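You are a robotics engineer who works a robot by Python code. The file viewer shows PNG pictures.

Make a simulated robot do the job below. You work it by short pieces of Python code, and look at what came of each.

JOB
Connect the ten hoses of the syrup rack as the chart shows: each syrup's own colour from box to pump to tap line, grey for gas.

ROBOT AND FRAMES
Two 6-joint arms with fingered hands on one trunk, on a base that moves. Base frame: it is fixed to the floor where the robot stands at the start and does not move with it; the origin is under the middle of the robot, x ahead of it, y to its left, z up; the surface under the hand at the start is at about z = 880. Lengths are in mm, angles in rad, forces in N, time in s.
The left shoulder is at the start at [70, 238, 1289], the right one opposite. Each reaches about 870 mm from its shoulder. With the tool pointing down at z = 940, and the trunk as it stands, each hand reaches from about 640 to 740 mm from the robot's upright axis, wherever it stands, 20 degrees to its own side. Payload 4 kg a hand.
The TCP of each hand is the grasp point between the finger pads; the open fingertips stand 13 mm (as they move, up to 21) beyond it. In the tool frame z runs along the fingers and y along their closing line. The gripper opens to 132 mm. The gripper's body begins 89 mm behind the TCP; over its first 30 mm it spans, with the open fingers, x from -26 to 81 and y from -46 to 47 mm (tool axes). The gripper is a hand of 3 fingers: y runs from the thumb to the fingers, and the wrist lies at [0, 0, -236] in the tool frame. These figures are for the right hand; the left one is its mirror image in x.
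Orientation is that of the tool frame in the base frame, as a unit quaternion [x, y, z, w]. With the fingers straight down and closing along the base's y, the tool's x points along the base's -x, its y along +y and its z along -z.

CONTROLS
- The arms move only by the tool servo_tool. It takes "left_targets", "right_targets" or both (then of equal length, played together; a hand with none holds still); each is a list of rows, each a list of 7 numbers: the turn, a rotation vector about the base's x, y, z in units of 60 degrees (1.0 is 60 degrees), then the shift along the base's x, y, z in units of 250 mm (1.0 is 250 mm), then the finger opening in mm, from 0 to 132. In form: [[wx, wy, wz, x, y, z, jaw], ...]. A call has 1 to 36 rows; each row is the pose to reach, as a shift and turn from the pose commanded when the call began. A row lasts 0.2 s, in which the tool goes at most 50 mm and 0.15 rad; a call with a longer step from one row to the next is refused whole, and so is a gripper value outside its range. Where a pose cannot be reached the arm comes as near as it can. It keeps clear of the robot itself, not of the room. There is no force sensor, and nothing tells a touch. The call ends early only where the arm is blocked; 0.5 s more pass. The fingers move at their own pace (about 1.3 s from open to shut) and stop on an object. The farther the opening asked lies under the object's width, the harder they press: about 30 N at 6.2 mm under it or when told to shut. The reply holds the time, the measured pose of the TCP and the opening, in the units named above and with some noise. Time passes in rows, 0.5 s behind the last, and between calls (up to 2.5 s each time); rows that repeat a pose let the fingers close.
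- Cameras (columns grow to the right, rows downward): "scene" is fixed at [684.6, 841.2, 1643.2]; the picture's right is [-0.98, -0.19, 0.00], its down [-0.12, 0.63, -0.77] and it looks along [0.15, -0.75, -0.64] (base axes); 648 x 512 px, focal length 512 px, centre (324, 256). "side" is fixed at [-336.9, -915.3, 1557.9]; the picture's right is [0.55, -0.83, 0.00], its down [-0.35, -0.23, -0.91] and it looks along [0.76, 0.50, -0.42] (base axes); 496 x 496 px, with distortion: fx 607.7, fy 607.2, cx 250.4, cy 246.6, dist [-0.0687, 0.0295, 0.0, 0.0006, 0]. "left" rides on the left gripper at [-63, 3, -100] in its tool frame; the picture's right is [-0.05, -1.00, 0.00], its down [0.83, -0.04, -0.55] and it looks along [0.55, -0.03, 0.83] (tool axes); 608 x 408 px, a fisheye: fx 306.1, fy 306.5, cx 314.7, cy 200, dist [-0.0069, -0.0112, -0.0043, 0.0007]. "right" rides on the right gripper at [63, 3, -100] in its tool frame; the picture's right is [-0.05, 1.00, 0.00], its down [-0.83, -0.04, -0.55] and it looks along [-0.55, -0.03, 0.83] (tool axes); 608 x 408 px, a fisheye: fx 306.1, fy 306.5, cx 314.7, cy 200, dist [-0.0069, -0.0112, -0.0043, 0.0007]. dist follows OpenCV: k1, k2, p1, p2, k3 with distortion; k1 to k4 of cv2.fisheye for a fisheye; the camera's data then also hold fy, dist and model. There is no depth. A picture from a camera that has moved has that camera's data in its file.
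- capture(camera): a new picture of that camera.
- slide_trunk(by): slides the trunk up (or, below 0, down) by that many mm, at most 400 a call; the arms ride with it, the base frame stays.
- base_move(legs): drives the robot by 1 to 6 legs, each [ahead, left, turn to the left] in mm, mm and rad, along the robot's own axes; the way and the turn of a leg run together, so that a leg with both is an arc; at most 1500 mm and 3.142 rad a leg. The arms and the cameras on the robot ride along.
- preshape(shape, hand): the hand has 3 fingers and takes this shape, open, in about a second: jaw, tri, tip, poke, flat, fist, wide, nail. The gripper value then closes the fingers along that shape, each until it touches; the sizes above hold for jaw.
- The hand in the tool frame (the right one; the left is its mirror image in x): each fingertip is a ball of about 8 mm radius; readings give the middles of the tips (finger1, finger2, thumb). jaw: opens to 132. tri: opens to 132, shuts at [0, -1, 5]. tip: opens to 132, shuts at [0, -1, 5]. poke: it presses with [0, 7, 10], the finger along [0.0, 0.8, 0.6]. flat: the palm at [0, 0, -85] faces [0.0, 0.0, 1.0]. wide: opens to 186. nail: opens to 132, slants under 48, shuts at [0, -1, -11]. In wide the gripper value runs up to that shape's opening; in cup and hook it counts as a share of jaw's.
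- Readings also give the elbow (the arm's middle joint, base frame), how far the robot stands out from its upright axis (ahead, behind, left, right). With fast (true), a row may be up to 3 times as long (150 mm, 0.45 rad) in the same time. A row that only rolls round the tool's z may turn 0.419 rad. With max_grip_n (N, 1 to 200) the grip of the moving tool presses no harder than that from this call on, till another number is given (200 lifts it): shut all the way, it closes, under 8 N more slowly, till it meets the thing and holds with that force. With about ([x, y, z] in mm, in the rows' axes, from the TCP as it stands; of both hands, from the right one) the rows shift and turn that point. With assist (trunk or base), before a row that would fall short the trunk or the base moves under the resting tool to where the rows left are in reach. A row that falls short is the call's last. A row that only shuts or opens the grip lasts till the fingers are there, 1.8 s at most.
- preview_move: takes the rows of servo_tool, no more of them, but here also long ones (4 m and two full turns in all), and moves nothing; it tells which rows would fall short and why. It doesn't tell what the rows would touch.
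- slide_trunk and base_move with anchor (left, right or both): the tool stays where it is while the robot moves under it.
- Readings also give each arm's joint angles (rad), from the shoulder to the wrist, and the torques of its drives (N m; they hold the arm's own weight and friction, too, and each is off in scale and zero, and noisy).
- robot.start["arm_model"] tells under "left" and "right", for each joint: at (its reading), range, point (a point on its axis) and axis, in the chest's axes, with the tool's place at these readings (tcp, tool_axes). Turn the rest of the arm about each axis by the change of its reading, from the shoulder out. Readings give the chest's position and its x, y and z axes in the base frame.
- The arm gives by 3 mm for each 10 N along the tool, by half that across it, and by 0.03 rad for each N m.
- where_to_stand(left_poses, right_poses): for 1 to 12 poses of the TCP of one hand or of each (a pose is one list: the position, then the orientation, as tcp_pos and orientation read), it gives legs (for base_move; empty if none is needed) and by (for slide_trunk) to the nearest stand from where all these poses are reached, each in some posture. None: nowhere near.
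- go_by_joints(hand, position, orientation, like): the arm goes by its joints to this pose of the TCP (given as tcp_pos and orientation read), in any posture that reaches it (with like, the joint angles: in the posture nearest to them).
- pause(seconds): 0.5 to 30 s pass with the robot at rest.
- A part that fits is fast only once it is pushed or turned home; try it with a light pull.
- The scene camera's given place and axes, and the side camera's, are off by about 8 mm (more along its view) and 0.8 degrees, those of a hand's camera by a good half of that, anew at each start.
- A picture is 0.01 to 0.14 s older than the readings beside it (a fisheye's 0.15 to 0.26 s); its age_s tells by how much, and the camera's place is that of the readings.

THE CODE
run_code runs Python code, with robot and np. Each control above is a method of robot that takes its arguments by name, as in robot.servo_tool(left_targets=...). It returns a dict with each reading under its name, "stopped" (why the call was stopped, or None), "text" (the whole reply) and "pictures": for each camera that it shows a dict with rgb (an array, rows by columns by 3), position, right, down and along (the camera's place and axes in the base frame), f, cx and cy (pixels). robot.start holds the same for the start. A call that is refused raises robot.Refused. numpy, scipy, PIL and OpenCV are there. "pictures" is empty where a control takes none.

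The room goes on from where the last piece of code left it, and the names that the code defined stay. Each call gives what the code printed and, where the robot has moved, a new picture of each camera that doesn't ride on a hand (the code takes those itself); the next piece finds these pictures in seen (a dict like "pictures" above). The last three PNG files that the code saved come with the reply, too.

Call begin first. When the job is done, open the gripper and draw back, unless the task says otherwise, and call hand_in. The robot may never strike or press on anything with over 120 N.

Request:
begin()

```text
The code runs in /workdir/runs/start0.
clock: 0.0
left_tcp_pos: [657.9, 237.8, 1005.7]
left_orientation: [0.001, 1.0, 0.0, 0.0]
left_finger_gap: 131.9
left_shape: jaw
left_fingertips: [[-12.5, 74.3, 5.2], [11.5, 73.5, 4.9], [-0.4, -74.8, 4.0]]
left_joint angles: [0.991, 0.0, 0.0, 1.012, 0.0, -2.004, 1.571]
left_joint torques: [17.58, 1.88, -0.48, 3.67, 0.17, -0.12, -0.1]
left_elbow: [351.6, 237.4, 1137.6]
right_tcp_pos: [335.4, -379.1, 1280.7]
right_orientation: [0.001, 1.0, 0.0, 0.0]
right_finger_gap: 131.9
right_shape: jaw
right_fingertips: [[12.2, 74.0, 4.8], [-12.7, 73.8, 4.8], [-0.4, -75.3, 4.1]]
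right_joint angles: [0.319, 2.33, 0.0, 2.077, -0.761, 1.527, 1.93]
right_joint torques: [4.39, 8.39, -0.85, -4.64, 0.01, 0.02, -0.13]
right_elbow: [26.5, -468.2, 1506.8]
trunk travel left (down, up): [-735.0, 205.0]
robot x, y, heading: [0.3, -0.6, -0.003]
stands out: [744.0, 235.0, 320.0, 549.0]
chest position: [2.8, -1.0, 1289.2]
chest axes: [[1.0, 0.0, -0.0025], [0.0, 1.0, 0.0007], [0.0025, -0.0007, 1.0]]
at 0 s; pictures: scene, side
```

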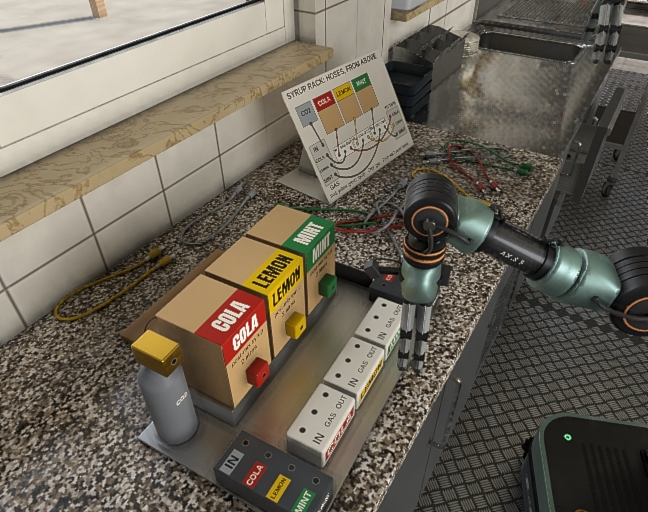

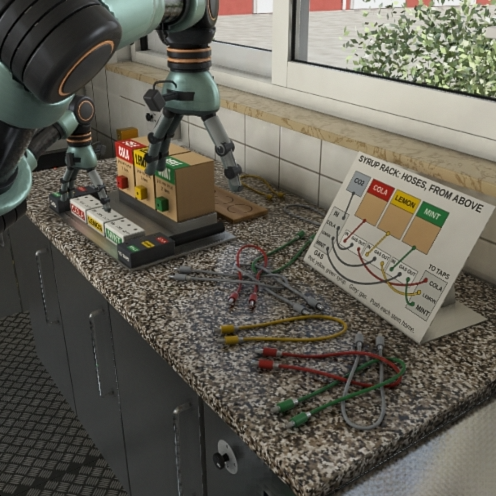

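```python
from PIL import Image
import cv2, json
print(robot.start.keys())
for k,v in robot.start.items():
    if k!='pictures' and k!='text': print(k,v)
def save(p,name,scale=1,box=None):
    im=Image.fromarray(np.asarray(p['rgb']).astype(np.uint8))
    if box: im=im.crop(box)
    if scale!=1: im=im.resize((int(im.width*scale),int(im.height*scale)),Image.LANCZOS)
    im.save(name)
r=robot.capture(camera='left'); pl=r['pictures']['left']; print({k:v for k,v in pl.items() if k!='rgb'})
r=robot.capture(camera='right'); pr=r['pictures']['right']
save(pl,'l.png',2); save(pr,'r.png',2)
save(robot.start['pictures']['side'],'s.png',4,(280,140,496,360))
```

```text
dict_keys(['stopped', 'text', 'clock', 'left_tcp_pos', 'left_orientation', 'left_finger_gap', 'left_shape', 'left_fingertips', 'left_joint angles', 'left_joint torques', 'left_elbow', 'right_tcp_pos', 'right_orientation', 'right_finger_gap', 'right_shape', 'right_fingertips', 'right_joint angles', 'right_joint torques', 'right_elbow', 'trunk travel left (down, up)', 'robot x, y, heading', 'stands out', 'chest position', 'chest axes', 'pictures', 'arm_model'])
stopped None
clock 0.0
left_tcp_pos [657.9, 237.8, 1005.7]
left_orientation [0.001, 1.0, 0.0, 0.0]
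left_finger_gap 131.9
left_shape jaw
left_fingertips [[-12.5, 74.3, 5.2], [11.5, 73.5, 4.9], [-0.4, -74.8, 4.0]]
left_joint angles [0.991, 0.0, 0.0, 1.012, 0.0, -2.004, 1.571]
left_joint torques [17.58, 1.88, -0.48, 3.67, 0.17, -0.12, -0.1]
left_elbow [351.6, 237.4, 1137.6]
right_tcp_pos [335.4, -379.1, 1280.7]
right_orientation [0.001, 1.0, 0.0, 0.0]
right_finger_gap 131.9
right_shape jaw
right_fingertips [[12.2, 74.0, 4.8], [-12.7, 73.8, 4.8], [-0.4, -75.3, 4.1]]
right_joint angles [0.319, 2.33, 0.0, 2.077, -0.761, 1.527, 1.93]
right_joint torques [4.39, 8.39, -0.85, -4.64, 0.01, 0.02, -0.13]
right_elbow [26.5, -468.2, 1506.8]
trunk travel left (down, up) [-735.0, 205.0]
robot x, y, heading [0.3, -0.6, -0.003]
stands out [744.0, 235.0, 320.0, 549.0]
chest position [2.8, -1.0, 1289.2]
chest axes [[1.0, 0.0, -0.0025], [0.0, 1.0, 0.0007], [0.0025, -0.0007, 1.0]]
arm_model {'left': {'at': [0.99205, 0.00017, 0.0, 1.01247, 0.00035, -2.00311, 1.57115], 'range': [[-1.15192, 2.96706], [-0.40143, 2.56563], [0.0, 0.0], [0.03491, 2.51327], [-2.86234, 2.86234], [-2.00713, 2.00713], [-3.00197, 3.00197]], 'point': [[66.8, 168.8, 0.5], [66.8, 238.6, 0.4], [147.4, 238.6, -52.0], [351.9, 238.6, -149.1], [456.0, 238.6, -133.6], [650.4, 238.7, -43.0], [650.7, 238.7, -98.0]], 'axis': [[0.0, -1.0, 0.0007], [0.5448, 0.0006, 0.8385], [0.0, 0.0, 0.0], [0.0002, -1.0, 0.0006], [-0.9064, -0.0004, -0.4225], [0.0, -1.0, 0.001], [-0.0039, 0.001, 1.0]], 'slides': [False, False, False, False, False, False, False], 'tcp': [651.4, 238.5, -279.3], 'tool_axes': [[-1.0, -0.0004, -0.0039], [-0.0004, 1.0, -0.001], [0.0039, -0.001, -1.0]]}, 'right': {'at': [0.31887, 2.33036, 0.0, 2.07624, -0.76114, 1.52681, 1.92999], 'range': [[-1.15192, 2.96706], [-0.40143, 2.56563], [0.0, 0.0], [0.03491, 2.51327], [-2.86234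, 2.86234], [-2.00713, 2.00713], [-3.00197, 3.00197]], 'point': [[66.8, -166.9, 0.7], [66.8, -236.7, 0.8], [45.9, -306.4, 63.7], [25.5, -469.0, 219.8], [127.9, -452.5, 237.5], [328.6, -377.2, 228.9], [328.9, -377.3, 173.9]], 'axis': [[0.0, -1.0, 0.0007], [-0.9488, -0.0002, -0.3159], [0.0, 0.0, 0.0], [-0.2291, 0.6891, 0.6875], [0.9355, 0.351, -0.0401], [-0.3514, 0.9362, -0.0024], [0.0044, -0.0009, -1.0]], 'slides': [False, False, False, False, False, False, False], 'tcp': [329.7, -377.4, -7.5], 'tool_axes': [[-1.0, 0.0001, -0.0044], [0.0001, 1.0, -0.0009], [0.0044, -0.0009, -1.0]]}}
{'position': array([ 720.2,  240.4, 1106.8]), 'right': array([ 0.0522, -0.9986, -0.0014]), 'down': array([-0.8301, -0.0442,  0.5559]), 'along': array([-0.5552, -0.028 , -0.8313]), 'f': 306.1, 'cx': 314.7, 'cy': 200.0, 'fy': 306.5, 'dist': array([-0.0069, -0.0112, -0.0043,  0.0007]), 'model': 'fisheye', 'age_s': 0.208}
at 0 s; pictures: l.png, r.png, s.png
```

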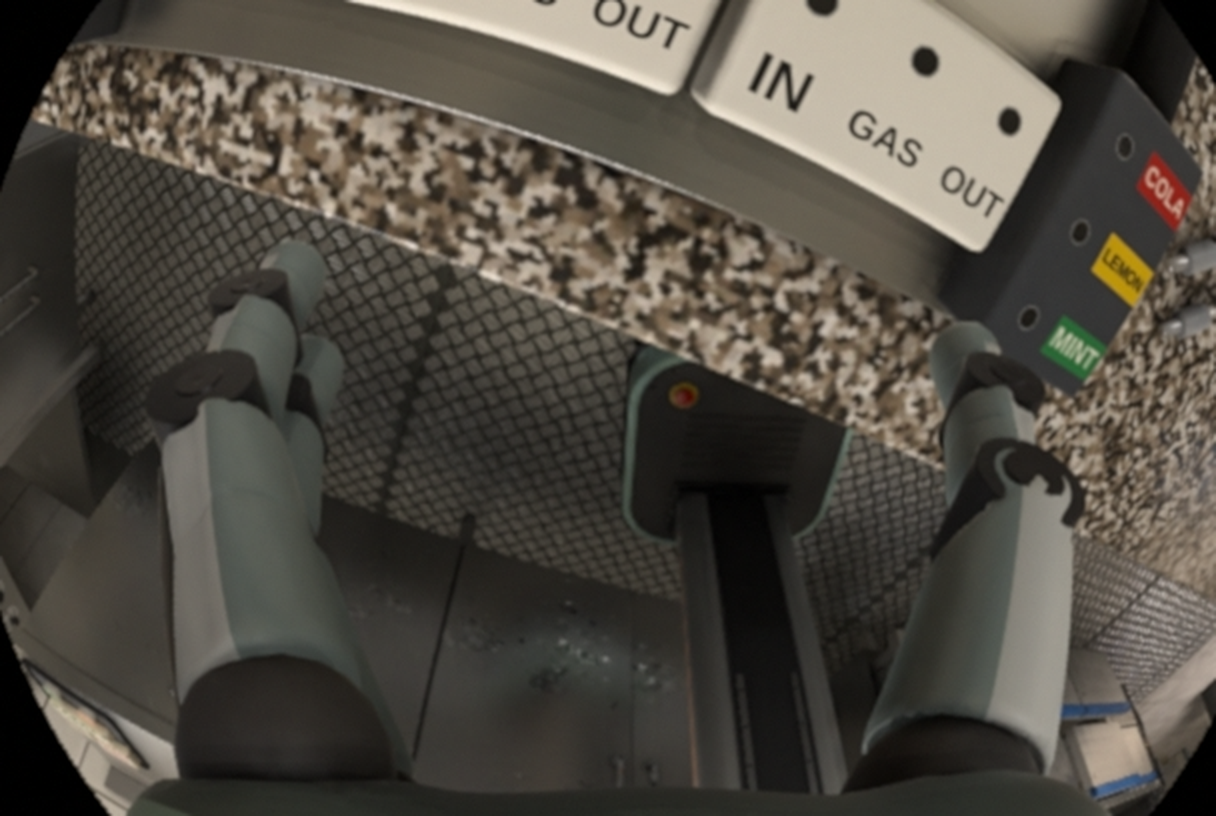

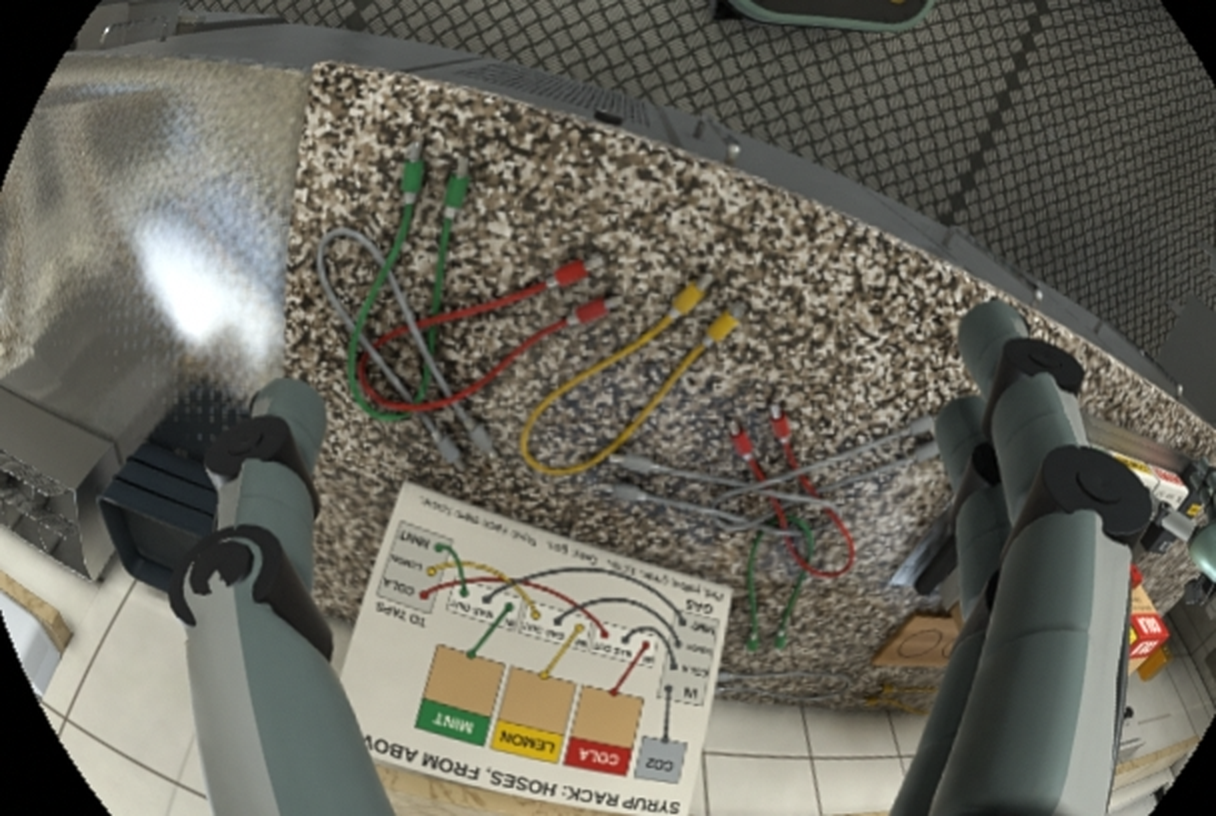

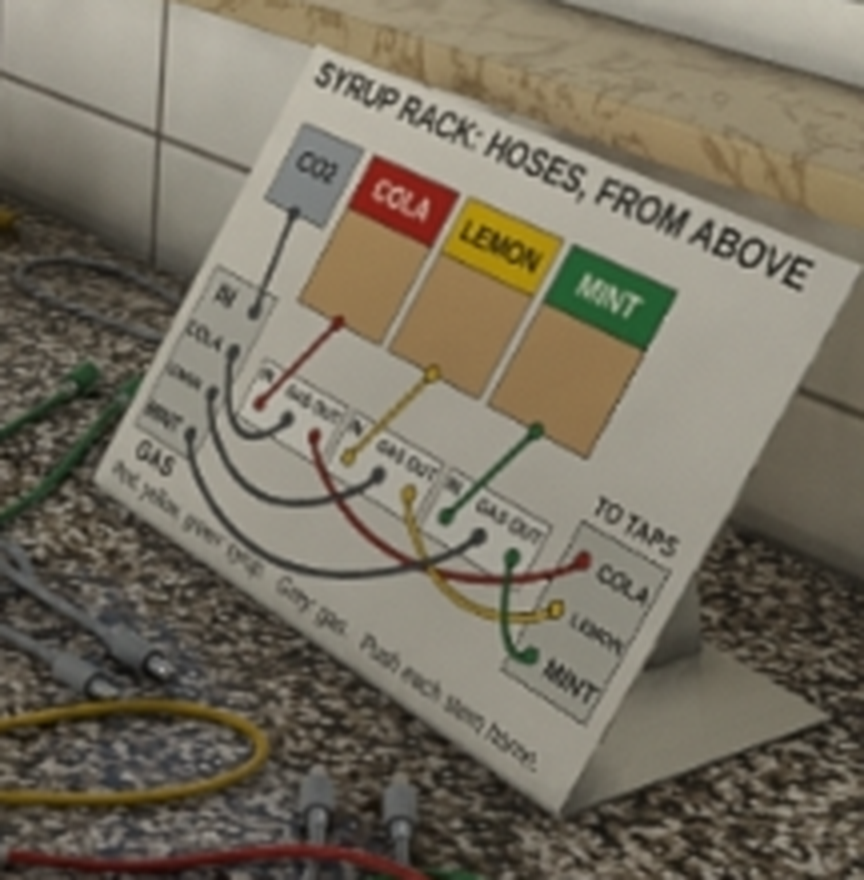

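```python
import time
from scipy.spatial.transform import Rotation as Rot
np.set_printoptions(precision=1,suppress=True,linewidth=160)
def camR(p): return np.array([p['right'],p['down'],p['along']],float)
def proj(p,X):
    X=np.atleast_2d(np.asarray(X,float)); c=(X-np.asarray(p['position']))@camR(p).T
    fx=p['f']; fy=p.get('fy',fx); d=p.get('dist')
    if p.get('model')=='fisheye':
        r=np.hypot(c[:,0],c[:,1])+1e-12; th=np.arctan2(r,c[:,2])
        td=th*(1+d[0]*th**2+d[1]*th**4+d[2]*th**6+d[3]*th**8)
        td=np.where(th>1.45,10,td)
        x=c[:,0]/r*td; y=c[:,1]/r*td
    else:
        z=np.where(c[:,2]>1,c[:,2],1e-3)
        x=c[:,0]/z; y=c[:,1]/z
        if d is not None:
            r2=np.minimum(x*x+y*y,1.0); k=1+d[0]*r2+d[1]*r2**2+d[4]*r2**3
            x,y=x*k+2*d[2]*x*y+d[3]*(r2+2*x*x), y*k+d[2]*(r2+2*y*y)+2*d[3]*x*y
    return np.stack([fx*x+p['cx'],fy*y+p['cy']],1)
def ray(p,uv):
    fx=p['f']; fy=p.get('fy',fx); d=p.get('dist')
    x=(uv[0]-p['cx'])/fx; y=(uv[1]-p['cy'])/fy
    if p.get('model')=='fisheye':
        td=np.hypot(x,y)+1e-12; th=td
        for i in range(20): th=td/(1+d[0]*th**2+d[1]*th**4+d[2]*th**6+d[3]*th**8)
        v=np.array([x/td*np.sin(th),y/td*np.sin(th),np.cos(th)])
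    else:
        if d is not None:
            x0,y0=x,y
            for i in range(20):
                r2=x*x+y*y;k=1+d[0]*r2+d[1]*r2**2+d[4]*r2**3
                x,y=(x0-2*d[2]*x*y-d[3]*(r2+2*x*x))/k,(y0-d[2]*(r2+2*y*y)-2*d[3]*x*y)/k
        v=np.array([x,y,1.])
    v=v@camR(p); return v/np.linalg.norm(v)
def onz(p,uv,z):
    v=ray(p,uv); o=np.asarray(p['position'],float); return o+v*(z-o[2])/v[2]
def tri(obs):
    A=np.zeros((3,3));b=np.zeros(3)
    for p,uv in obs:
        v=ray(p,uv);M=np.eye(3)-np.outer(v,v);A+=M;b+=M@np.asarray(p['position'],float)
    X=np.linalg.solve(A,b); return X,[np.round(proj(p,X)[0]-uv,1) for p,uv in obs]
from PIL import ImageDraw
def ortho(p,x0,x1,y0,y1,z,s=1.0,name=None,grid=50):
    # picture: up = +x, left = +y
    W=int((y1-y0)*s);H=int((x1-x0)*s)
    yy,xx=np.meshgrid(y1-(np.arange(W))/s,x1-(np.arange(H))/s)
    uv=proj(p,np.stack([xx.ravel(),yy.ravel(),np.full(xx.size,z)],1)).astype(np.float32)
    im=cv2.remap(np.ascontiguousarray(p['rgb']).astype(np.uint8),uv[:,0].reshape(H,W),uv[:,1].reshape(H,W),cv2.INTER_CUBIC)
    im=Image.fromarray(im)
    if grid:
        d=ImageDraw.Draw(im)
        for x in np.arange(np.ceil(x0/grid)*grid,x1,grid):
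            v=(x1-x)*s; d.line([(0,v),(12,v)],fill=(0,255,255)); d.text((14,v-5),str(int(x)),fill=(0,255,255))
            for y in np.arange(np.ceil(y0/grid)*grid,y1,grid):
                u=(y1-y)*s; d.line([(u-2,v),(u+2,v)],fill=(0,255,255)); d.line([(u,v-2),(u,v+2)],fill=(0,255,255))
        for y in np.arange(np.ceil(y0/grid)*grid,y1,grid):
            u=(y1-y)*s; d.line([(u,0),(u,12)],fill=(0,255,255)); d.text((u-10,14),str(int(y)),fill=(0,255,255))
    if name: im.save(name)
    return im
S0=robot.start['pictures']
ortho(S0['scene'],200,1400,-800,700,880,0.8,'a.png',100)
ortho(pr,200,1400,-800,700,880,0.8,'b.png',100)
save(S0['scene'],'c.png',3,(110,180,460,512))
```

```text
at 0 s; pictures: a.png, b.png, c.png
```

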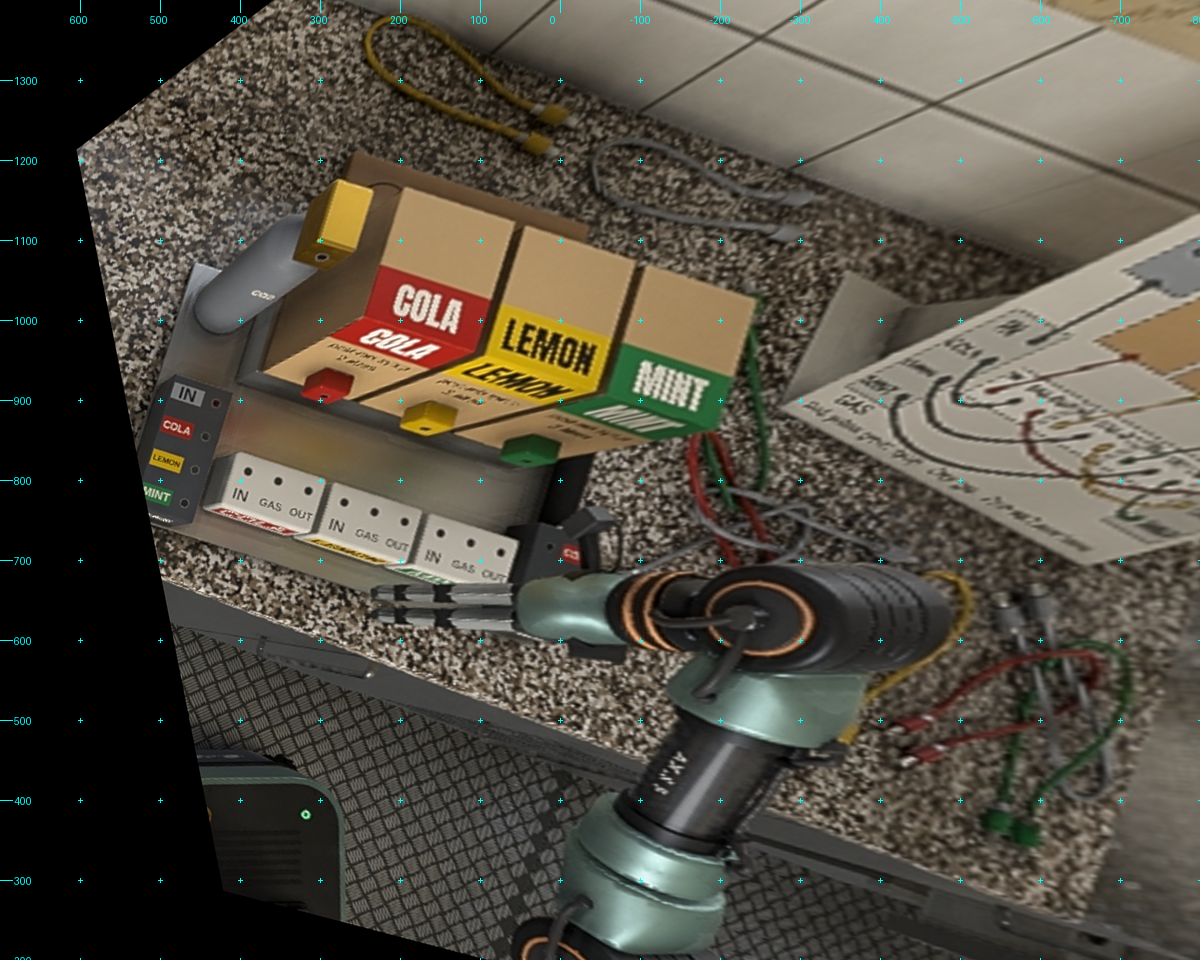

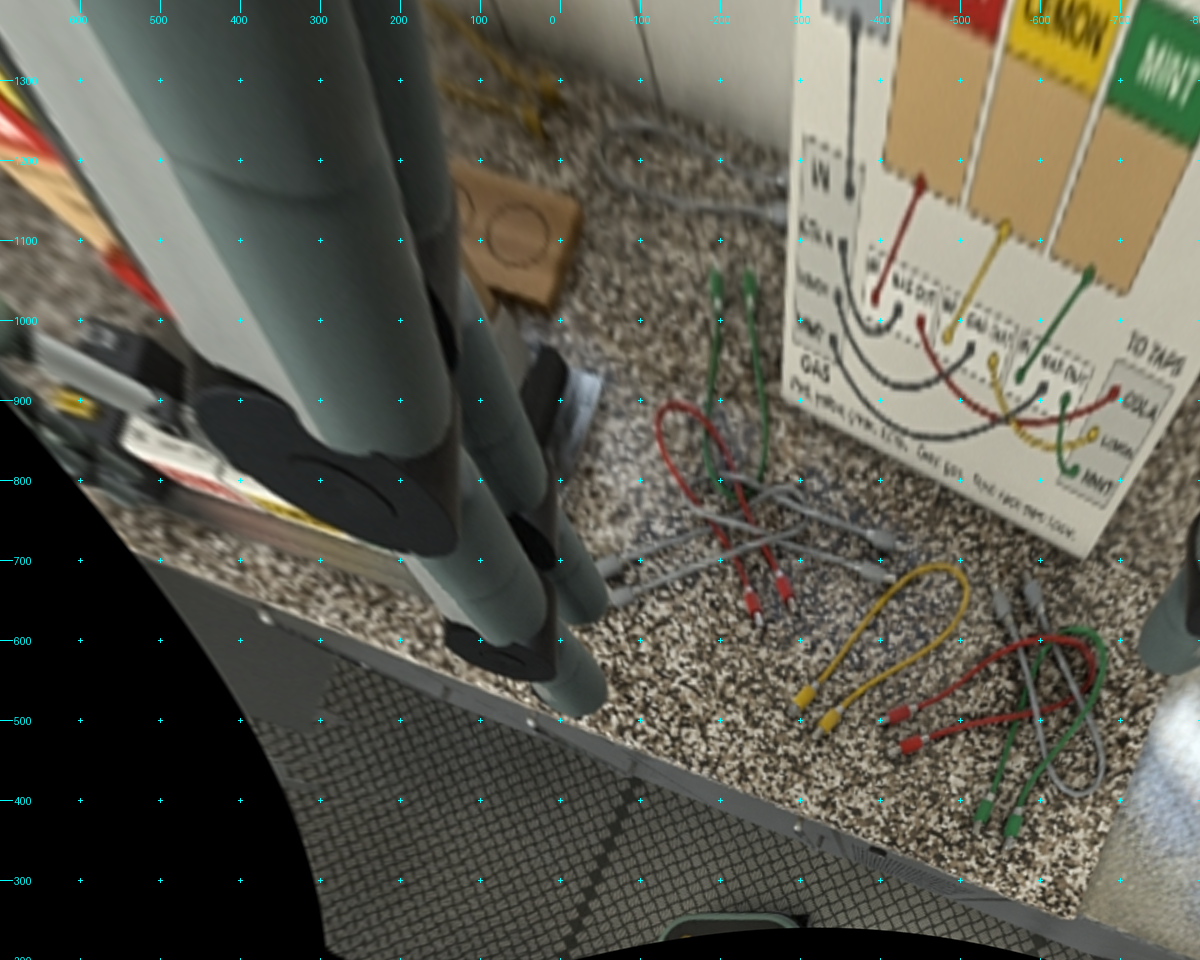

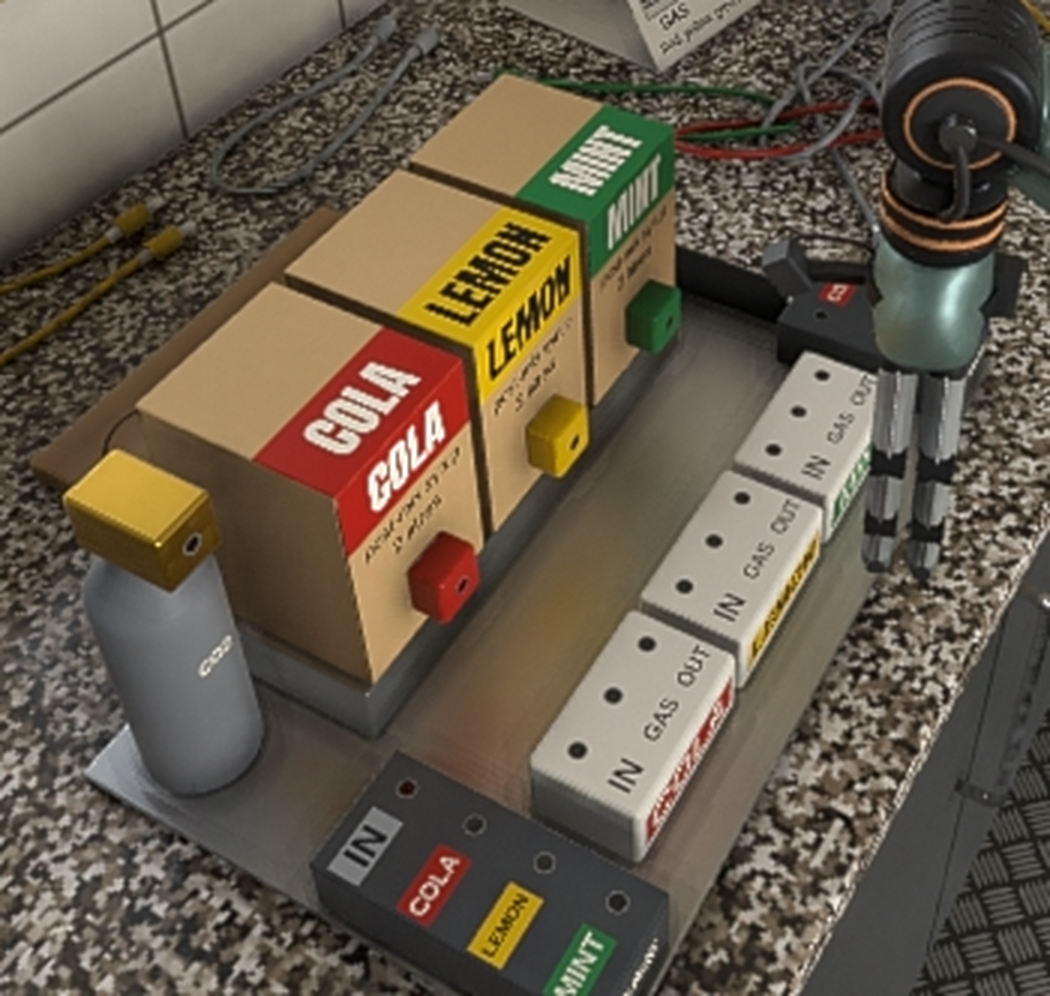

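```python
AM=robot.start['arm_model']
ST={k:v for k,v in robot.start.items()}
def upd(r):
    for k,v in r.items():
        if k not in('pictures',): ST[k]=v
    return r
def fk_chest(h,q,allpts=False):
    m=AM[h]; R=np.eye(3); t=np.zeros(3); pts=[]; axs=[]
    for i in range(7):
        p=np.array(m['point'][i]); a=np.array(m['axis'][i])
        pts.append(R@p+t); axs.append(R@a)
        if i==2: continue
        Ri=Rot.from_rotvec(a/np.linalg.norm(a)*(q[i]-m['at'][i])).as_matrix()
        t=t+R@(p-Ri@p); R=R@Ri
    P=R@np.array(m['tcp'])+t; Rt=R@np.array(m['tool_axes']).T
    if allpts: return P,Rt,np.array(pts),np.array(axs)
    return P,Rt
def pose(h): return np.array(ST[h+'_tcp_pos'],float),Rot.from_quat(ST[h+'_orientation']).as_matrix()
r=upd(robot.slide_trunk(by=200)); print(r['text'])
L=[]
for i in range(8):
    r=upd(robot.capture(camera='right')); print(r.get('right_tcp_pos'),r.get('right_orientation'),r['pictures']['right']['position'],r['pictures']['right']['along']*1000,r.get('robot x, y, heading'),r.get('clock'))
print(r.keys())
for h in('left','right'):
    P,R=fk_chest(h,ST[h+'_joint angles']); C=np.array(ST['chest axes']).T
    print(C@P+ST['chest position'],ST[h+'_tcp_pos'])
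```

```text
clock: 3.1
left_tcp_pos: [656.7, 237.2, 1205.4]
left_orientation: [0.001, 1.0, 0.001, 0.0]
left_finger_gap: 131.9
left_shape: jaw
left_fingertips: [[-12.5, 74.3, 5.2], [11.5, 73.5, 4.9], [-0.4, -74.8, 4.0]]
left_joint angles: [0.991, 0.0, 0.0, 1.011, 0.0, -2.002, 1.571]
left_joint torques: [17.99, 2.16, -0.67, 4.01, 0.17, -0.17, -0.1]
left_elbow: [352.4, 234.6, 1336.7]
right_tcp_pos: [337.3, -380.2, 1478.1]
right_orientation: [0.001, 1.0, 0.0, 0.0]
right_finger_gap: 131.9
right_shape: jaw
right_fingertips: [[12.2, 74.0, 4.8], [-12.7, 73.8, 4.8], [-0.4, -75.3, 4.1]]
right_joint angles: [0.319, 2.328, 0.0, 2.077, -0.763, 1.527, 1.93]
right_joint torques: [4.64, 8.93, -0.77, -4.82, 0.08, 0.12, -0.17]
right_elbow: [27.4, -471.6, 1708.0]
trunk travel left (down, up): [-935.0, 5.0]
robot x, y, heading: [0.3, -0.6, -0.003]
stands out: [744.0, 235.0, 320.0, 550.0]
chest position: [3.6, -0.4, 1487.6]
chest axes: [[1.0, 0.0, -0.0027], [0.0, 1.0, 0.0009], [0.0027, -0.0009, 1.0]]
None None [ 275.2 -377.2 1579.1] [ 552.8  -28.4 -832.9] None None
None None [ 275.2 -377.2 1579.1] [ 552.8  -28.4 -832.9] None None
None None [ 275.2 -377.2 1579.1] [ 552.8  -28.4 -832.9] None None
None None [ 275.2 -377.2 1579.1] [ 552.8  -28.4 -832.9] None None
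None None [ 275.2 -377.2 1579.1] [ 552.8  -28.4 -832.9] None None
None None [ 275.2 -377.2 1579.1] [ 552.8  -28.4 -832.9] None None
None None [ 275.2 -377.2 1579.1] [ 552.8  -28.4 -832.9] None None
None None [ 275.2 -377.2 1579.1] [ 552.8  -28.4 -832.9] None None
dict_keys(['stopped', 'text', 'taken', 'pictures'])
[ 654.   238.3 1205.7] [656.7, 237.2, 1205.4]
[ 333.3 -377.9 1478.4] [337.3, -380.2, 1478.1]
at 3 s; pictures: scene, side
```

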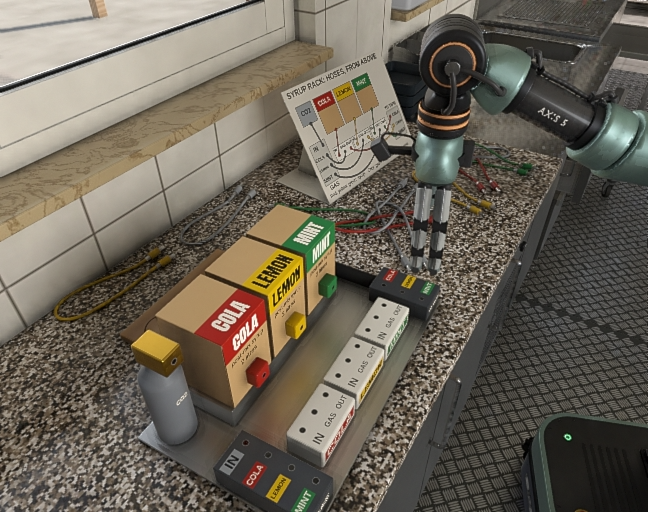

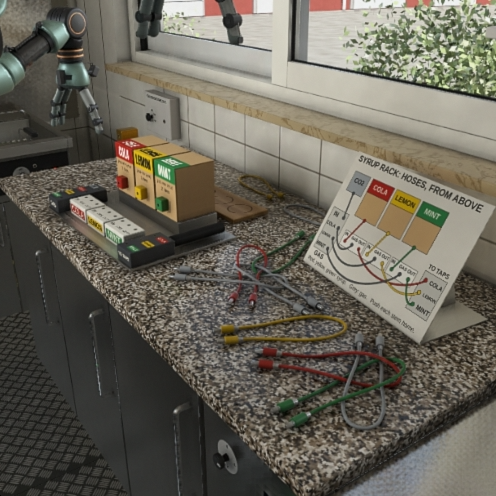

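```python
for i in range(6):
    r=upd(robot.pause(seconds=0.5)); print(r['right_tcp_pos'],r['right_orientation'],r['left_tcp_pos'],r['chest position'],r['robot x, y, heading'],r['right_joint torques'])
ims=[]
for sh in ['tri','tip','nail','jaw']:
    r=upd(robot.preshape(shape=sh,hand='right')); print(sh,r['right_fingertips'],r['right_finger_gap'])
    for j in [40,18]:
        r=upd(robot.servo_tool(right_targets=[[0,0,0,0,0,0,j]]*2)); print('  ',j,r['right_fingertips'],r['right_finger_gap'],r['right_tcp_pos'],list(r['pictures'].keys()))
    ims.append(robot.capture(camera='right')['pictures']['right']['rgb'])
Image.fromarray(np.vstack([np.hstack(ims[:2]),np.hstack(ims[2:])])).save('a.png')
```

```text
[335.2, -379.4, 1478.5] [0.001, 1.0, 0.0, 0.0] [656.8, 236.6, 1205.4] [3.2, -0.4, 1487.7] [0.3, -0.6, -0.003] [3.94, 8.87, -0.73, -4.93, 0.09, -0.1, -0.19]
[335.5, -379.2, 1478.5] [0.001, 1.0, 0.0, 0.0] [656.1, 236.6, 1206.8] [3.4, -0.2, 1487.7] [0.3, -0.6, -0.003] [4.74, 8.5, -0.73, -4.59, 0.0, 0.03, -0.13]
[335.5, -379.2, 1478.6] [0.001, 1.0, 0.0, 0.0] [656.2, 236.6, 1206.7] [3.5, -0.2, 1487.7] [0.3, -0.6, -0.003] [4.4, 8.78, -0.79, -4.65, 0.0, 0.02, -0.12]
[335.5, -379.3, 1478.6] [0.001, 1.0, 0.0, 0.0] [656.2, 236.5, 1206.8] [3.4, -0.2, 1487.7] [0.3, -0.6, -0.003] [4.34, 8.75, -0.77, -4.68, 0.0, 0.01, -0.13]
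[335.5, -379.3, 1478.7] [0.001, 1.0, 0.0, 0.0] [656.2, 236.5, 1206.9] [3.4, -0.2, 1487.7] [0.3, -0.6, -0.003] [4.38, 8.62, -0.74, -4.64, 0.0, 0.01, -0.14]
[335.5, -379.3, 1478.7] [0.001, 1.0, 0.0, 0.0] [656.2, 236.5, 1206.9] [3.4, -0.2, 1487.7] [0.3, -0.6, -0.003] [4.38, 8.49, -0.75, -4.61, 0.0, 0.0, -0.13]
tri [[12.2, 74.0, 4.8], [-12.7, 73.8, 4.8], [-0.4, -75.3, 4.1]] 131.9
   40 [[12.5, 27.4, 4.6], [-11.3, 28.3, 4.8], [-0.1, -29.1, 3.9]] 39.5 [334.2, -377.3, 1478.7] []
   18 [[11.8, 17.2, 5.3], [-11.4, 16.0, 4.8], [0.1, -17.7, 4.2]] 16.9 [333.9, -377.5, 1478.7] []
tip [[12.7, 72.3, 5.2], [-12.2, 72.8, 5.9], [-0.1, -74.0, 4.6]] 131.9
   40 [[12.7, 27.1, 5.3], [-12.0, 26.3, 5.0], [-0.6, -29.0, 4.1]] 39.9 [333.9, -377.5, 1478.7] []
   18 [[11.8, 15.8, 4.4], [-11.9, 16.3, 4.9], [-0.2, -16.9, 3.3]] 16.6 [333.9, -377.5, 1478.7] []
nail [[11.5, 73.2, 5.6], [-11.6, 73.2, 6.4], [0.6, -72.5, 4.8]] 125.2
   40 [[11.8, 27.9, -11.2], [-11.6, 26.1, -10.6], [-0.2, -29.6, -12.1]] 39.5 [333.9, -377.5, 1478.7] []
   18 [[12.2, 16.8, -12.0], [-11.7, 17.4, -11.7], [-0.3, -18.1, -11.7]] 17.6 [333.9, -377.5, 1478.7] []
jaw [[11.9, 69.9, 6.4], [-11.7, 69.6, 6.0], [-0.1, -72.4, 5.1]] 130.7
   40 [[12.2, 28.3, 6.5], [-11.6, 27.7, 6.0], [-0.2, -28.9, 3.7]] 38.9 [333.9, -377.5, 1478.7] []
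   18 [[12.1, 17.1, 5.6], [-12.0, 17.1, 5.5], [0.1, -18.4, 4.7]] 16.8 [333.9, -377.5, 1478.7] []
at 26 s; pictures: scene, side, a.png
```

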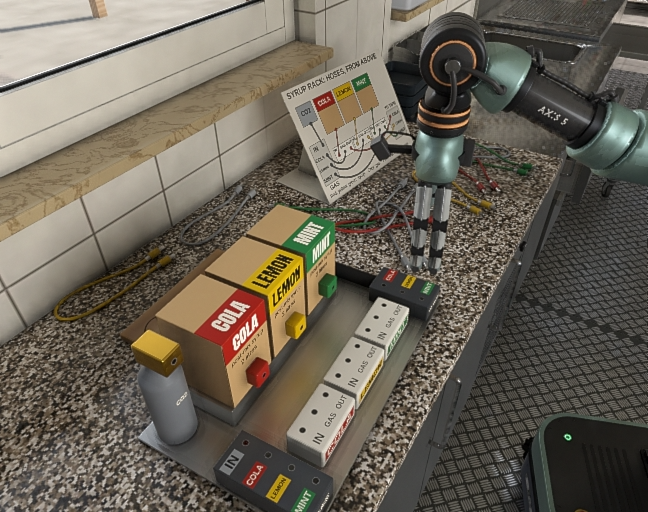

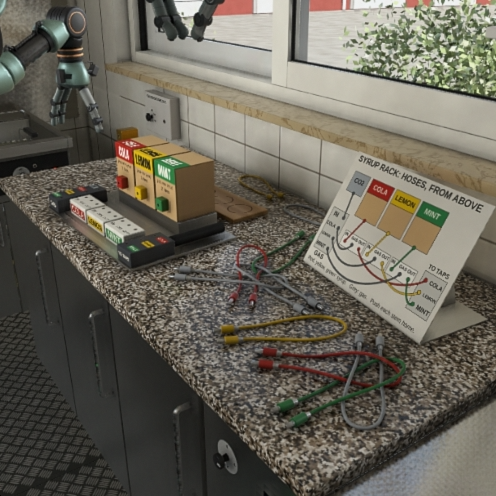

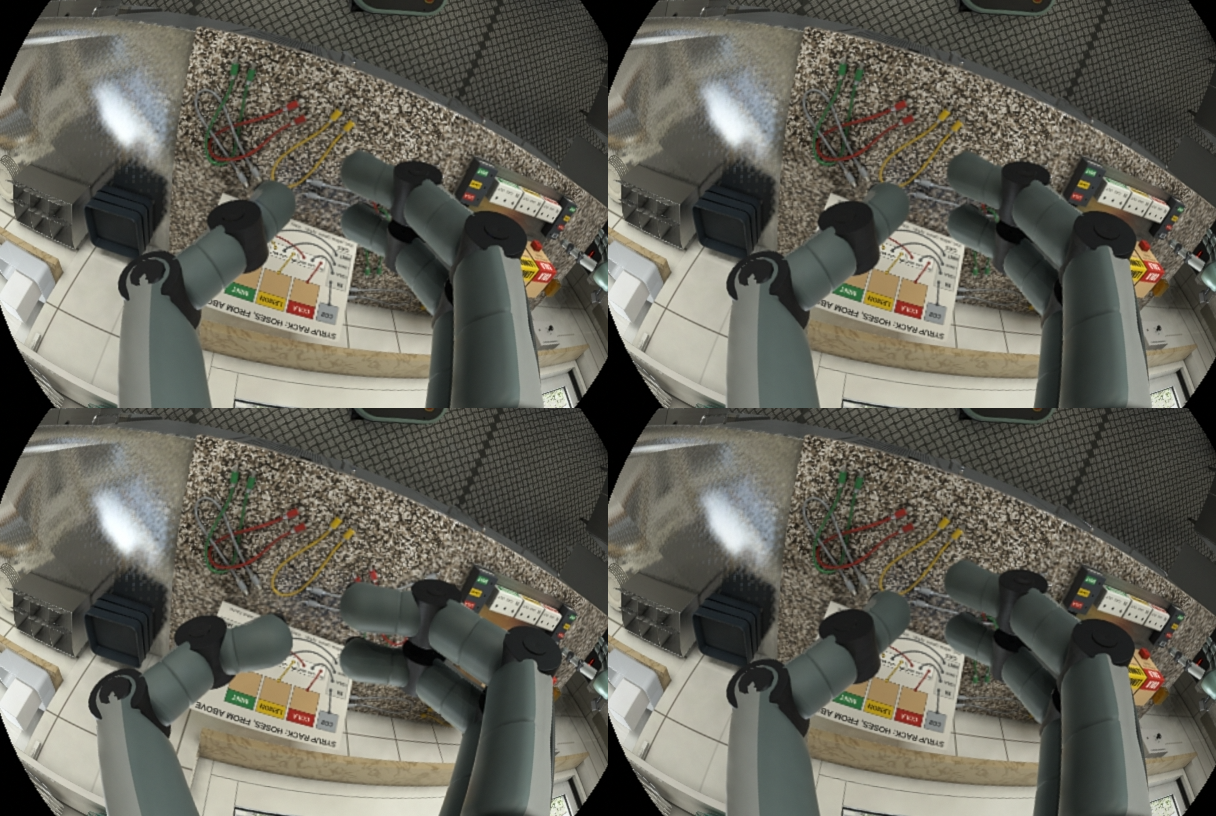

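```python
from scipy.optimize import least_squares
def Rz(a): return Rot.from_rotvec([0,0,a]).as_matrix()
def Ry(a): return Rot.from_rotvec([0,a,0]).as_matrix()
def Rx(a): return Rot.from_rotvec([a,0,0]).as_matrix()
def unit(v): v=np.asarray(v,float); return v/np.linalg.norm(v)
D=np.pi/180
TH=-0.35; RC=Rz(TH)     # counter frame: a into the counter, b to the left
def toC(p): return np.asarray(p,float)@RC
def toB(p): return np.asarray(p,float)@RC.T
def cpose(h):
    P,R=pose(h); return toC(P),RC.T@R
def cbase():
    x,y,t=ST['robot x, y, heading']; p=toC([x,y,0]); return np.array([p[0],p[1],t-TH,ST['chest position'][2]])
SG={'right':1,'left':-1}    # camera is on tool x*SG
def toolR(h,z,cam):
    z=unit(z); c=np.asarray(cam,float); c=unit(c-z*(c@z)); x=c*SG[h]; return np.array([x,np.cross(z,x),z]).T
def rodr(a,t):
    K=np.array([[0,-a[2],a[1]],[a[2],0,-a[0]],[-a[1],a[0],0]]); return np.eye(3)+np.sin(t)*K+(1-np.cos(t))*K@K
_AM={h:dict(p=np.array(AM[h]['point']),a=np.array([unit(a) if np.any(a) else a for a in AM[h]['axis']]),at=np.array(AM[h]['at']),tcp=np.array(AM[h]['tcp']),T=np.array(AM[h]['tool_axes']).T,rg=np.array(AM[h]['range'])) for h in AM}
JI=[0,1,3,4,5,6]
def fkc(h,q):
    m=_AM[h]; R=np.eye(3); t=np.zeros(3); pts=[]; axs=[]
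    for i in JI:
        p=m['p'][i]; a=m['a'][i]; pts.append(R@p+t); axs.append(R@a)
        Ri=rodr(a,q[i]-m['at'][i]); t=t+R@(p-Ri@p); R=R@Ri
    return R@m['tcp']+t,R@m['T'],np.array(pts),np.array(axs)
def ik_local(h,P,R,q0,it=40):
    q=np.array(q0,float)
    for k in range(it):
        p,Rt,pts,axs=fkc(h,q)
        e=np.r_[(P-p)/300,Rot.from_matrix(R@Rt.T).as_rotvec()]
        if np.linalg.norm(e)<1e-3: return q,True
        J=np.vstack([np.cross(axs,p-pts).T/300,axs.T])
        dq=J.T@np.linalg.solve(J@J.T+1e-3*np.eye(6),e); m=np.abs(dq).max()
        if m>0.5: dq*=0.5/m
        q[JI]+=dq
    return q,False
def margin(h,q):
    rg=_AM[h]['rg']; return np.minimum(q-rg[:,0],rg[:,1]-q)[JI].min()
def wrap(a): return (a+np.pi)%(2*np.pi)-np.pi
def tochest(P,R,base=None):
    b=cbase() if base is None else base
    Rb=Rz(b[2]); o=np.array([b[0],b[1],b[3]])+Rb@np.array([3.5,0,0])
    return Rb.T@(np.asarray(P,float)-o),Rb.T@R
def ik_all(h,P,R,base=None,minm=0.0):
    Pc,Rc=tochest(P,R,base); out=[]
    W=Pc-236*Rc[:,2]-np.array([66.8,-238*SG[h],0.5]); d=np.linalg.norm(W)
    if d>637: return out
    for q0 in ([0.5,0.1,0,1.3],[1.5,0.3,0,1.3],[0.3,2.3,0,1.5],[1.8,2.3,0,1.5]):
        for w in ([0,-1.2,0],[0,1.2,0]):
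            q,ok=ik_local(h,Pc,Rc,q0+w)
            if not ok: continue
            q=wrap(q)
            q2=q.copy(); q2[4]=wrap(q[4]+np.pi); q2[5]=-q[5]; q2[6]=wrap(q[6]+np.pi)
            for qq in (q,q2):
                if margin(h,qq)>minm and not any(np.abs(qq-o).max()<0.05 for o in out): out.append(qq)
            break
    return out
def path_rows(h,wps,jaw,step=45,ang=0.14):
    P0,R0=cpose(h); rows=[]; ps=[]; Pa,Ra=P0,R0
    for P,R in wps:
        P=np.asarray(P,float); R=Ra if R is None else R
        rv=Rot.from_matrix(R@Ra.T).as_rotvec(); n=max(1,int(np.ceil(max(np.linalg.norm(P-Pa)/step,np.linalg.norm(rv)/ang))))
        for i in range(1,n+1):
            ps.append((Pa+(P-Pa)*i/n,Rot.from_rotvec(rv*i/n).as_matrix()@Ra))
        Pa,Ra=P,R
    return ps
JAW={'right':18,'left':132}
def send(h,ps,P0,R0,jaw,**kw):
    rows=[list(toB(Rot.from_matrix(R@R0.T).as_rotvec())/(np.pi/3))+list(toB(P-P0)/250)+[jaw] for P,R in ps]
    return upd(robot.servo_tool(**{h+'_targets':[[float(x) for x in r] for r in rows]},**kw))
def check(h,ps,q=None,base=None):
    q=np.array(ST[h+'_joint angles']) if q is None else q; mm=9; jump=0
    for i,(P,R) in enumerate(ps):
        q2,ok=ik_local(h,*tochest(P,R,base),q)
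        if not ok: return -9,i,q
        jump=max(jump,np.abs(q2-q).max()); q=q2; mm=min(mm,margin(h,q))
    return mm,jump,q
def move(h,wps,jaw=None,step=45,ang=0.14,force=False,quiet=False,**kw):
    if jaw is not None: JAW[h]=jaw
    ps=path_rows(h,wps,JAW[h],step,ang)
    mm,j,q=check(h,ps)
    if mm<0.0 and not force: raise Exception(f'path out of reach: margin {mm} at {j} q {np.round(q,2).tolist()}')
    P0,R0=cpose(h)
    for i in range(0,len(ps),36):
        r=send(h,ps[i:i+36],P0,R0,JAW[h],**kw); P0,R0=ps[min(i+35,len(ps)-1)]
        if r['stopped']: print('STOPPED',r['stopped']); break
    P,R=cpose(h); e=P-ps[-1][0]; ea=np.linalg.norm(Rot.from_matrix(R@ps[-1][1].T).as_rotvec())
    if not quiet or np.linalg.norm(e)>4: print(h,'at',P,'err',e,round(ea,3),'gap',ST[h+'_finger_gap'],'q',np.round(ST[h+'_joint angles'],2).tolist())
    return r
def goj(h,P,R,q):
    r=upd(robot.go_by_joints(hand=h,position=[float(x) for x in toB(P)],orientation=[float(x) for x in Rot.from_matrix(RC@R).as_quat()],like=[float(x) for x in q]))
    if r['stopped']: print('STOPPED',r['stopped'])
    print(h,'at',cpose(h)[0],'q',np.round(ST[h+'_joint angles'],2).tolist()); return r
def gobase(a,b,t=0,**kw):
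    c=cbase(); dt=wrap(t-c[2]); d=Rz(-c[2])@np.array([a-c[0],b-c[1],0])
    # constant-twist leg that ends at the goal
    if abs(dt)>1e-3:
        V=np.array([[np.sin(dt),-(1-np.cos(dt))],[1-np.cos(dt),np.sin(dt)]])/dt; d[:2]=np.linalg.solve(V,d[:2])
    r=upd(robot.base_move(legs=[[float(d[0]),float(d[1]),float(dt)]],**kw))
    if r['stopped']: print('STOPPED',r['stopped'])
    c=cbase(); print('base',c[:2],round(c[2],3),round(c[3])); return r
def cap_raw(c):
    p=dict(robot.capture(camera=c)['pictures'][c])
    for k in('position','right','down','along'): p[k]=toC(p[k])
    p['cam']=c
    if c in('left','right'): p['tcp']=cpose(c)
    return p
gobase(0,100,0)
for h in ('right','left'):
    P=[560,-140 if h=='right' else 340,1200]
    for q in ik_all(h,P,toolR(h,[0,0,-1],[-1,0,0])): print(h,np.round(q,2).tolist())
print(ST['text'])
```

```text
base [  2.  101.8] -0.002 1489
clock: 27.6
left_tcp_pos: [730.7, 92.8, 1206.8]
left_orientation: [0.172, 0.985, 0.0, 0.0]
left_finger_gap: 131.9
left_shape: jaw
left_fingertips: [[-12.5, 74.3, 5.2], [11.5, 73.5, 4.9], [-0.4, -74.8, 4.0]]
left_joint angles: [0.993, 0.0, 0.0, 1.011, -0.002, -2.005, 1.571]
left_joint torques: [18.27, 2.46, -0.57, 3.43, 0.14, 0.0, -0.07]
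left_elbow: [447.9, 195.2, 1336.1]
right_tcp_pos: [217.1, -376.5, 1479.0]
right_orientation: [0.173, 0.985, 0.001, 0.0]
right_finger_gap: 16.7
right_shape: jaw
right_fingertips: [[12.1, 17.1, 5.6], [-12.0, 17.1, 5.5], [0.1, -18.4, 4.7]]
right_joint angles: [0.326, 2.33, 0.0, 2.08, -0.757, 1.532, 1.932]
right_joint torques: [3.79, 8.95, -0.81, -4.87, 0.07, -0.08, -0.17]
right_elbow: [-101.9, -357.1, 1709.6]
trunk travel left (down, up): [-935.0, 5.0]
robot x, y, heading: [36.8, 94.9, -0.352]
stands out: [744.0, 262.0, 319.0, 551.0]
chest position: [35.3, 89.6, 1488.9]
chest axes: [[0.9402, -0.3405, -0.0022], [0.3405, 0.9402, 0.0018], [0.0014, -0.0024, 1.0]]
at 28 s; pictures: scene, side
```

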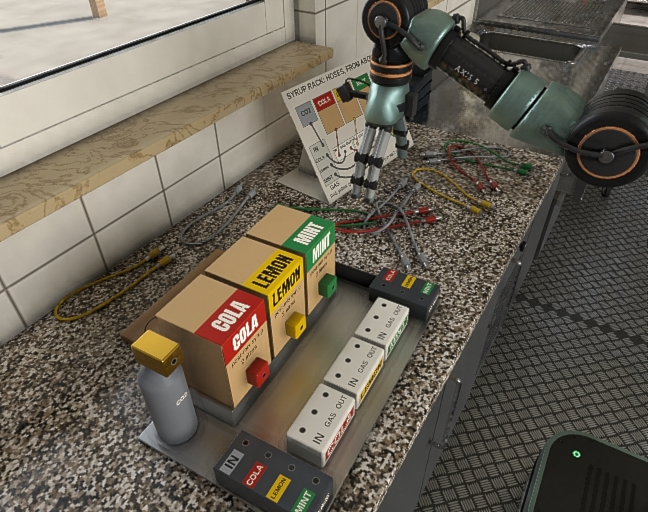

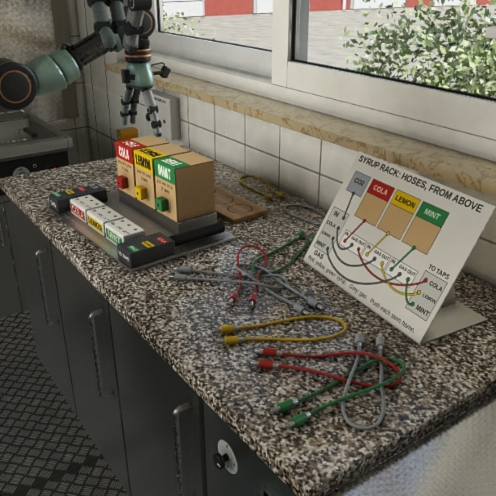

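```python
t0=time.time()
h='right'
for name,z,cam,Z in [('down',[0,0,-1],[-1,0,0],1020),('down',[0,0,-1],[-1,0,0],890),('horiz fwd',[1,0,0],[0,0,1],960)]:
    print(name,Z)
    for a in [350,450,550,650,750,850]:
        s=''
        for b in [-550,-450,-350,-250,-150,-50]:
            sol=ik_all(h,[a,b,Z],toolR(h,z,cam),base=[0,0,0,1489])
            s+='%12s'%(','.join('%s%.2f'%('d' if q[1]<1.57 else 'U',margin(h,q)) for q in sorted(sol,key=lambda q:-margin(h,q))[:2]))
        print(a,s)
print(time.time()-t0)
```

```text
down 1020
350  d0.77,d0.77 d0.58,d0.58 d0.26,d0.26       d0.06                        
450  d0.43,d0.43 d0.31,d0.31 d0.17,d0.12       d0.09 d0.10,d0.03            
550  d0.51,d0.14 d0.35,d0.11       d0.25       d0.21       d0.20            
650                                d0.37       d0.42       d0.26            
750                                                                         
850                                                                         
down 890
350  d0.79,d0.54 d0.68,d0.34 d0.55,d0.08       d0.45       d0.12            
450  d0.73,d0.30 d0.63,d0.18       d0.54       d0.43       d0.19            
550                                d0.60       d0.43       d0.25       d0.09
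650                                                                         
750                                                                         
850                                                                         
horiz fwd 960
350        d0.68       d0.63       d0.57       d0.43       d0.20            
450        d0.45       d0.82       d0.65       d0.43       d0.21       d0.02
550                    d0.63       d0.62       d0.43       d0.23       d0.07
650                                            d0.42                        
750                                                                         
850                                                                         
3.007289171218872
at 28 s; pictures: none, as the robot has not moved
```

```python
h='right'
upd(robot.servo_tool(right_targets=[[0,0,0,0,0,0,132]]*2)); JAW['right']=132
P=[540,-170,1030]; R=toolR(h,[0,0,-1],[-1,0,0])
sol=ik_all(h,P,R); print([np.round(q,2).tolist() for q in sol])
q=max(sol,key=lambda q:margin(h,q)-0.1*abs(q[4]))
goj(h,P,R,q)
p=cap_raw('right'); save(p,'a.png',2)
```

```text
[[0.41, 0.09, 0.0, 1.43, 0.08, -1.85, -1.59]]
right at [ 539.4 -171.8 1030.6] q [0.41, 0.09, 0.0, 1.44, 0.08, -1.85, -1.58]
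at 38 s; pictures: scene, side, a.png
```

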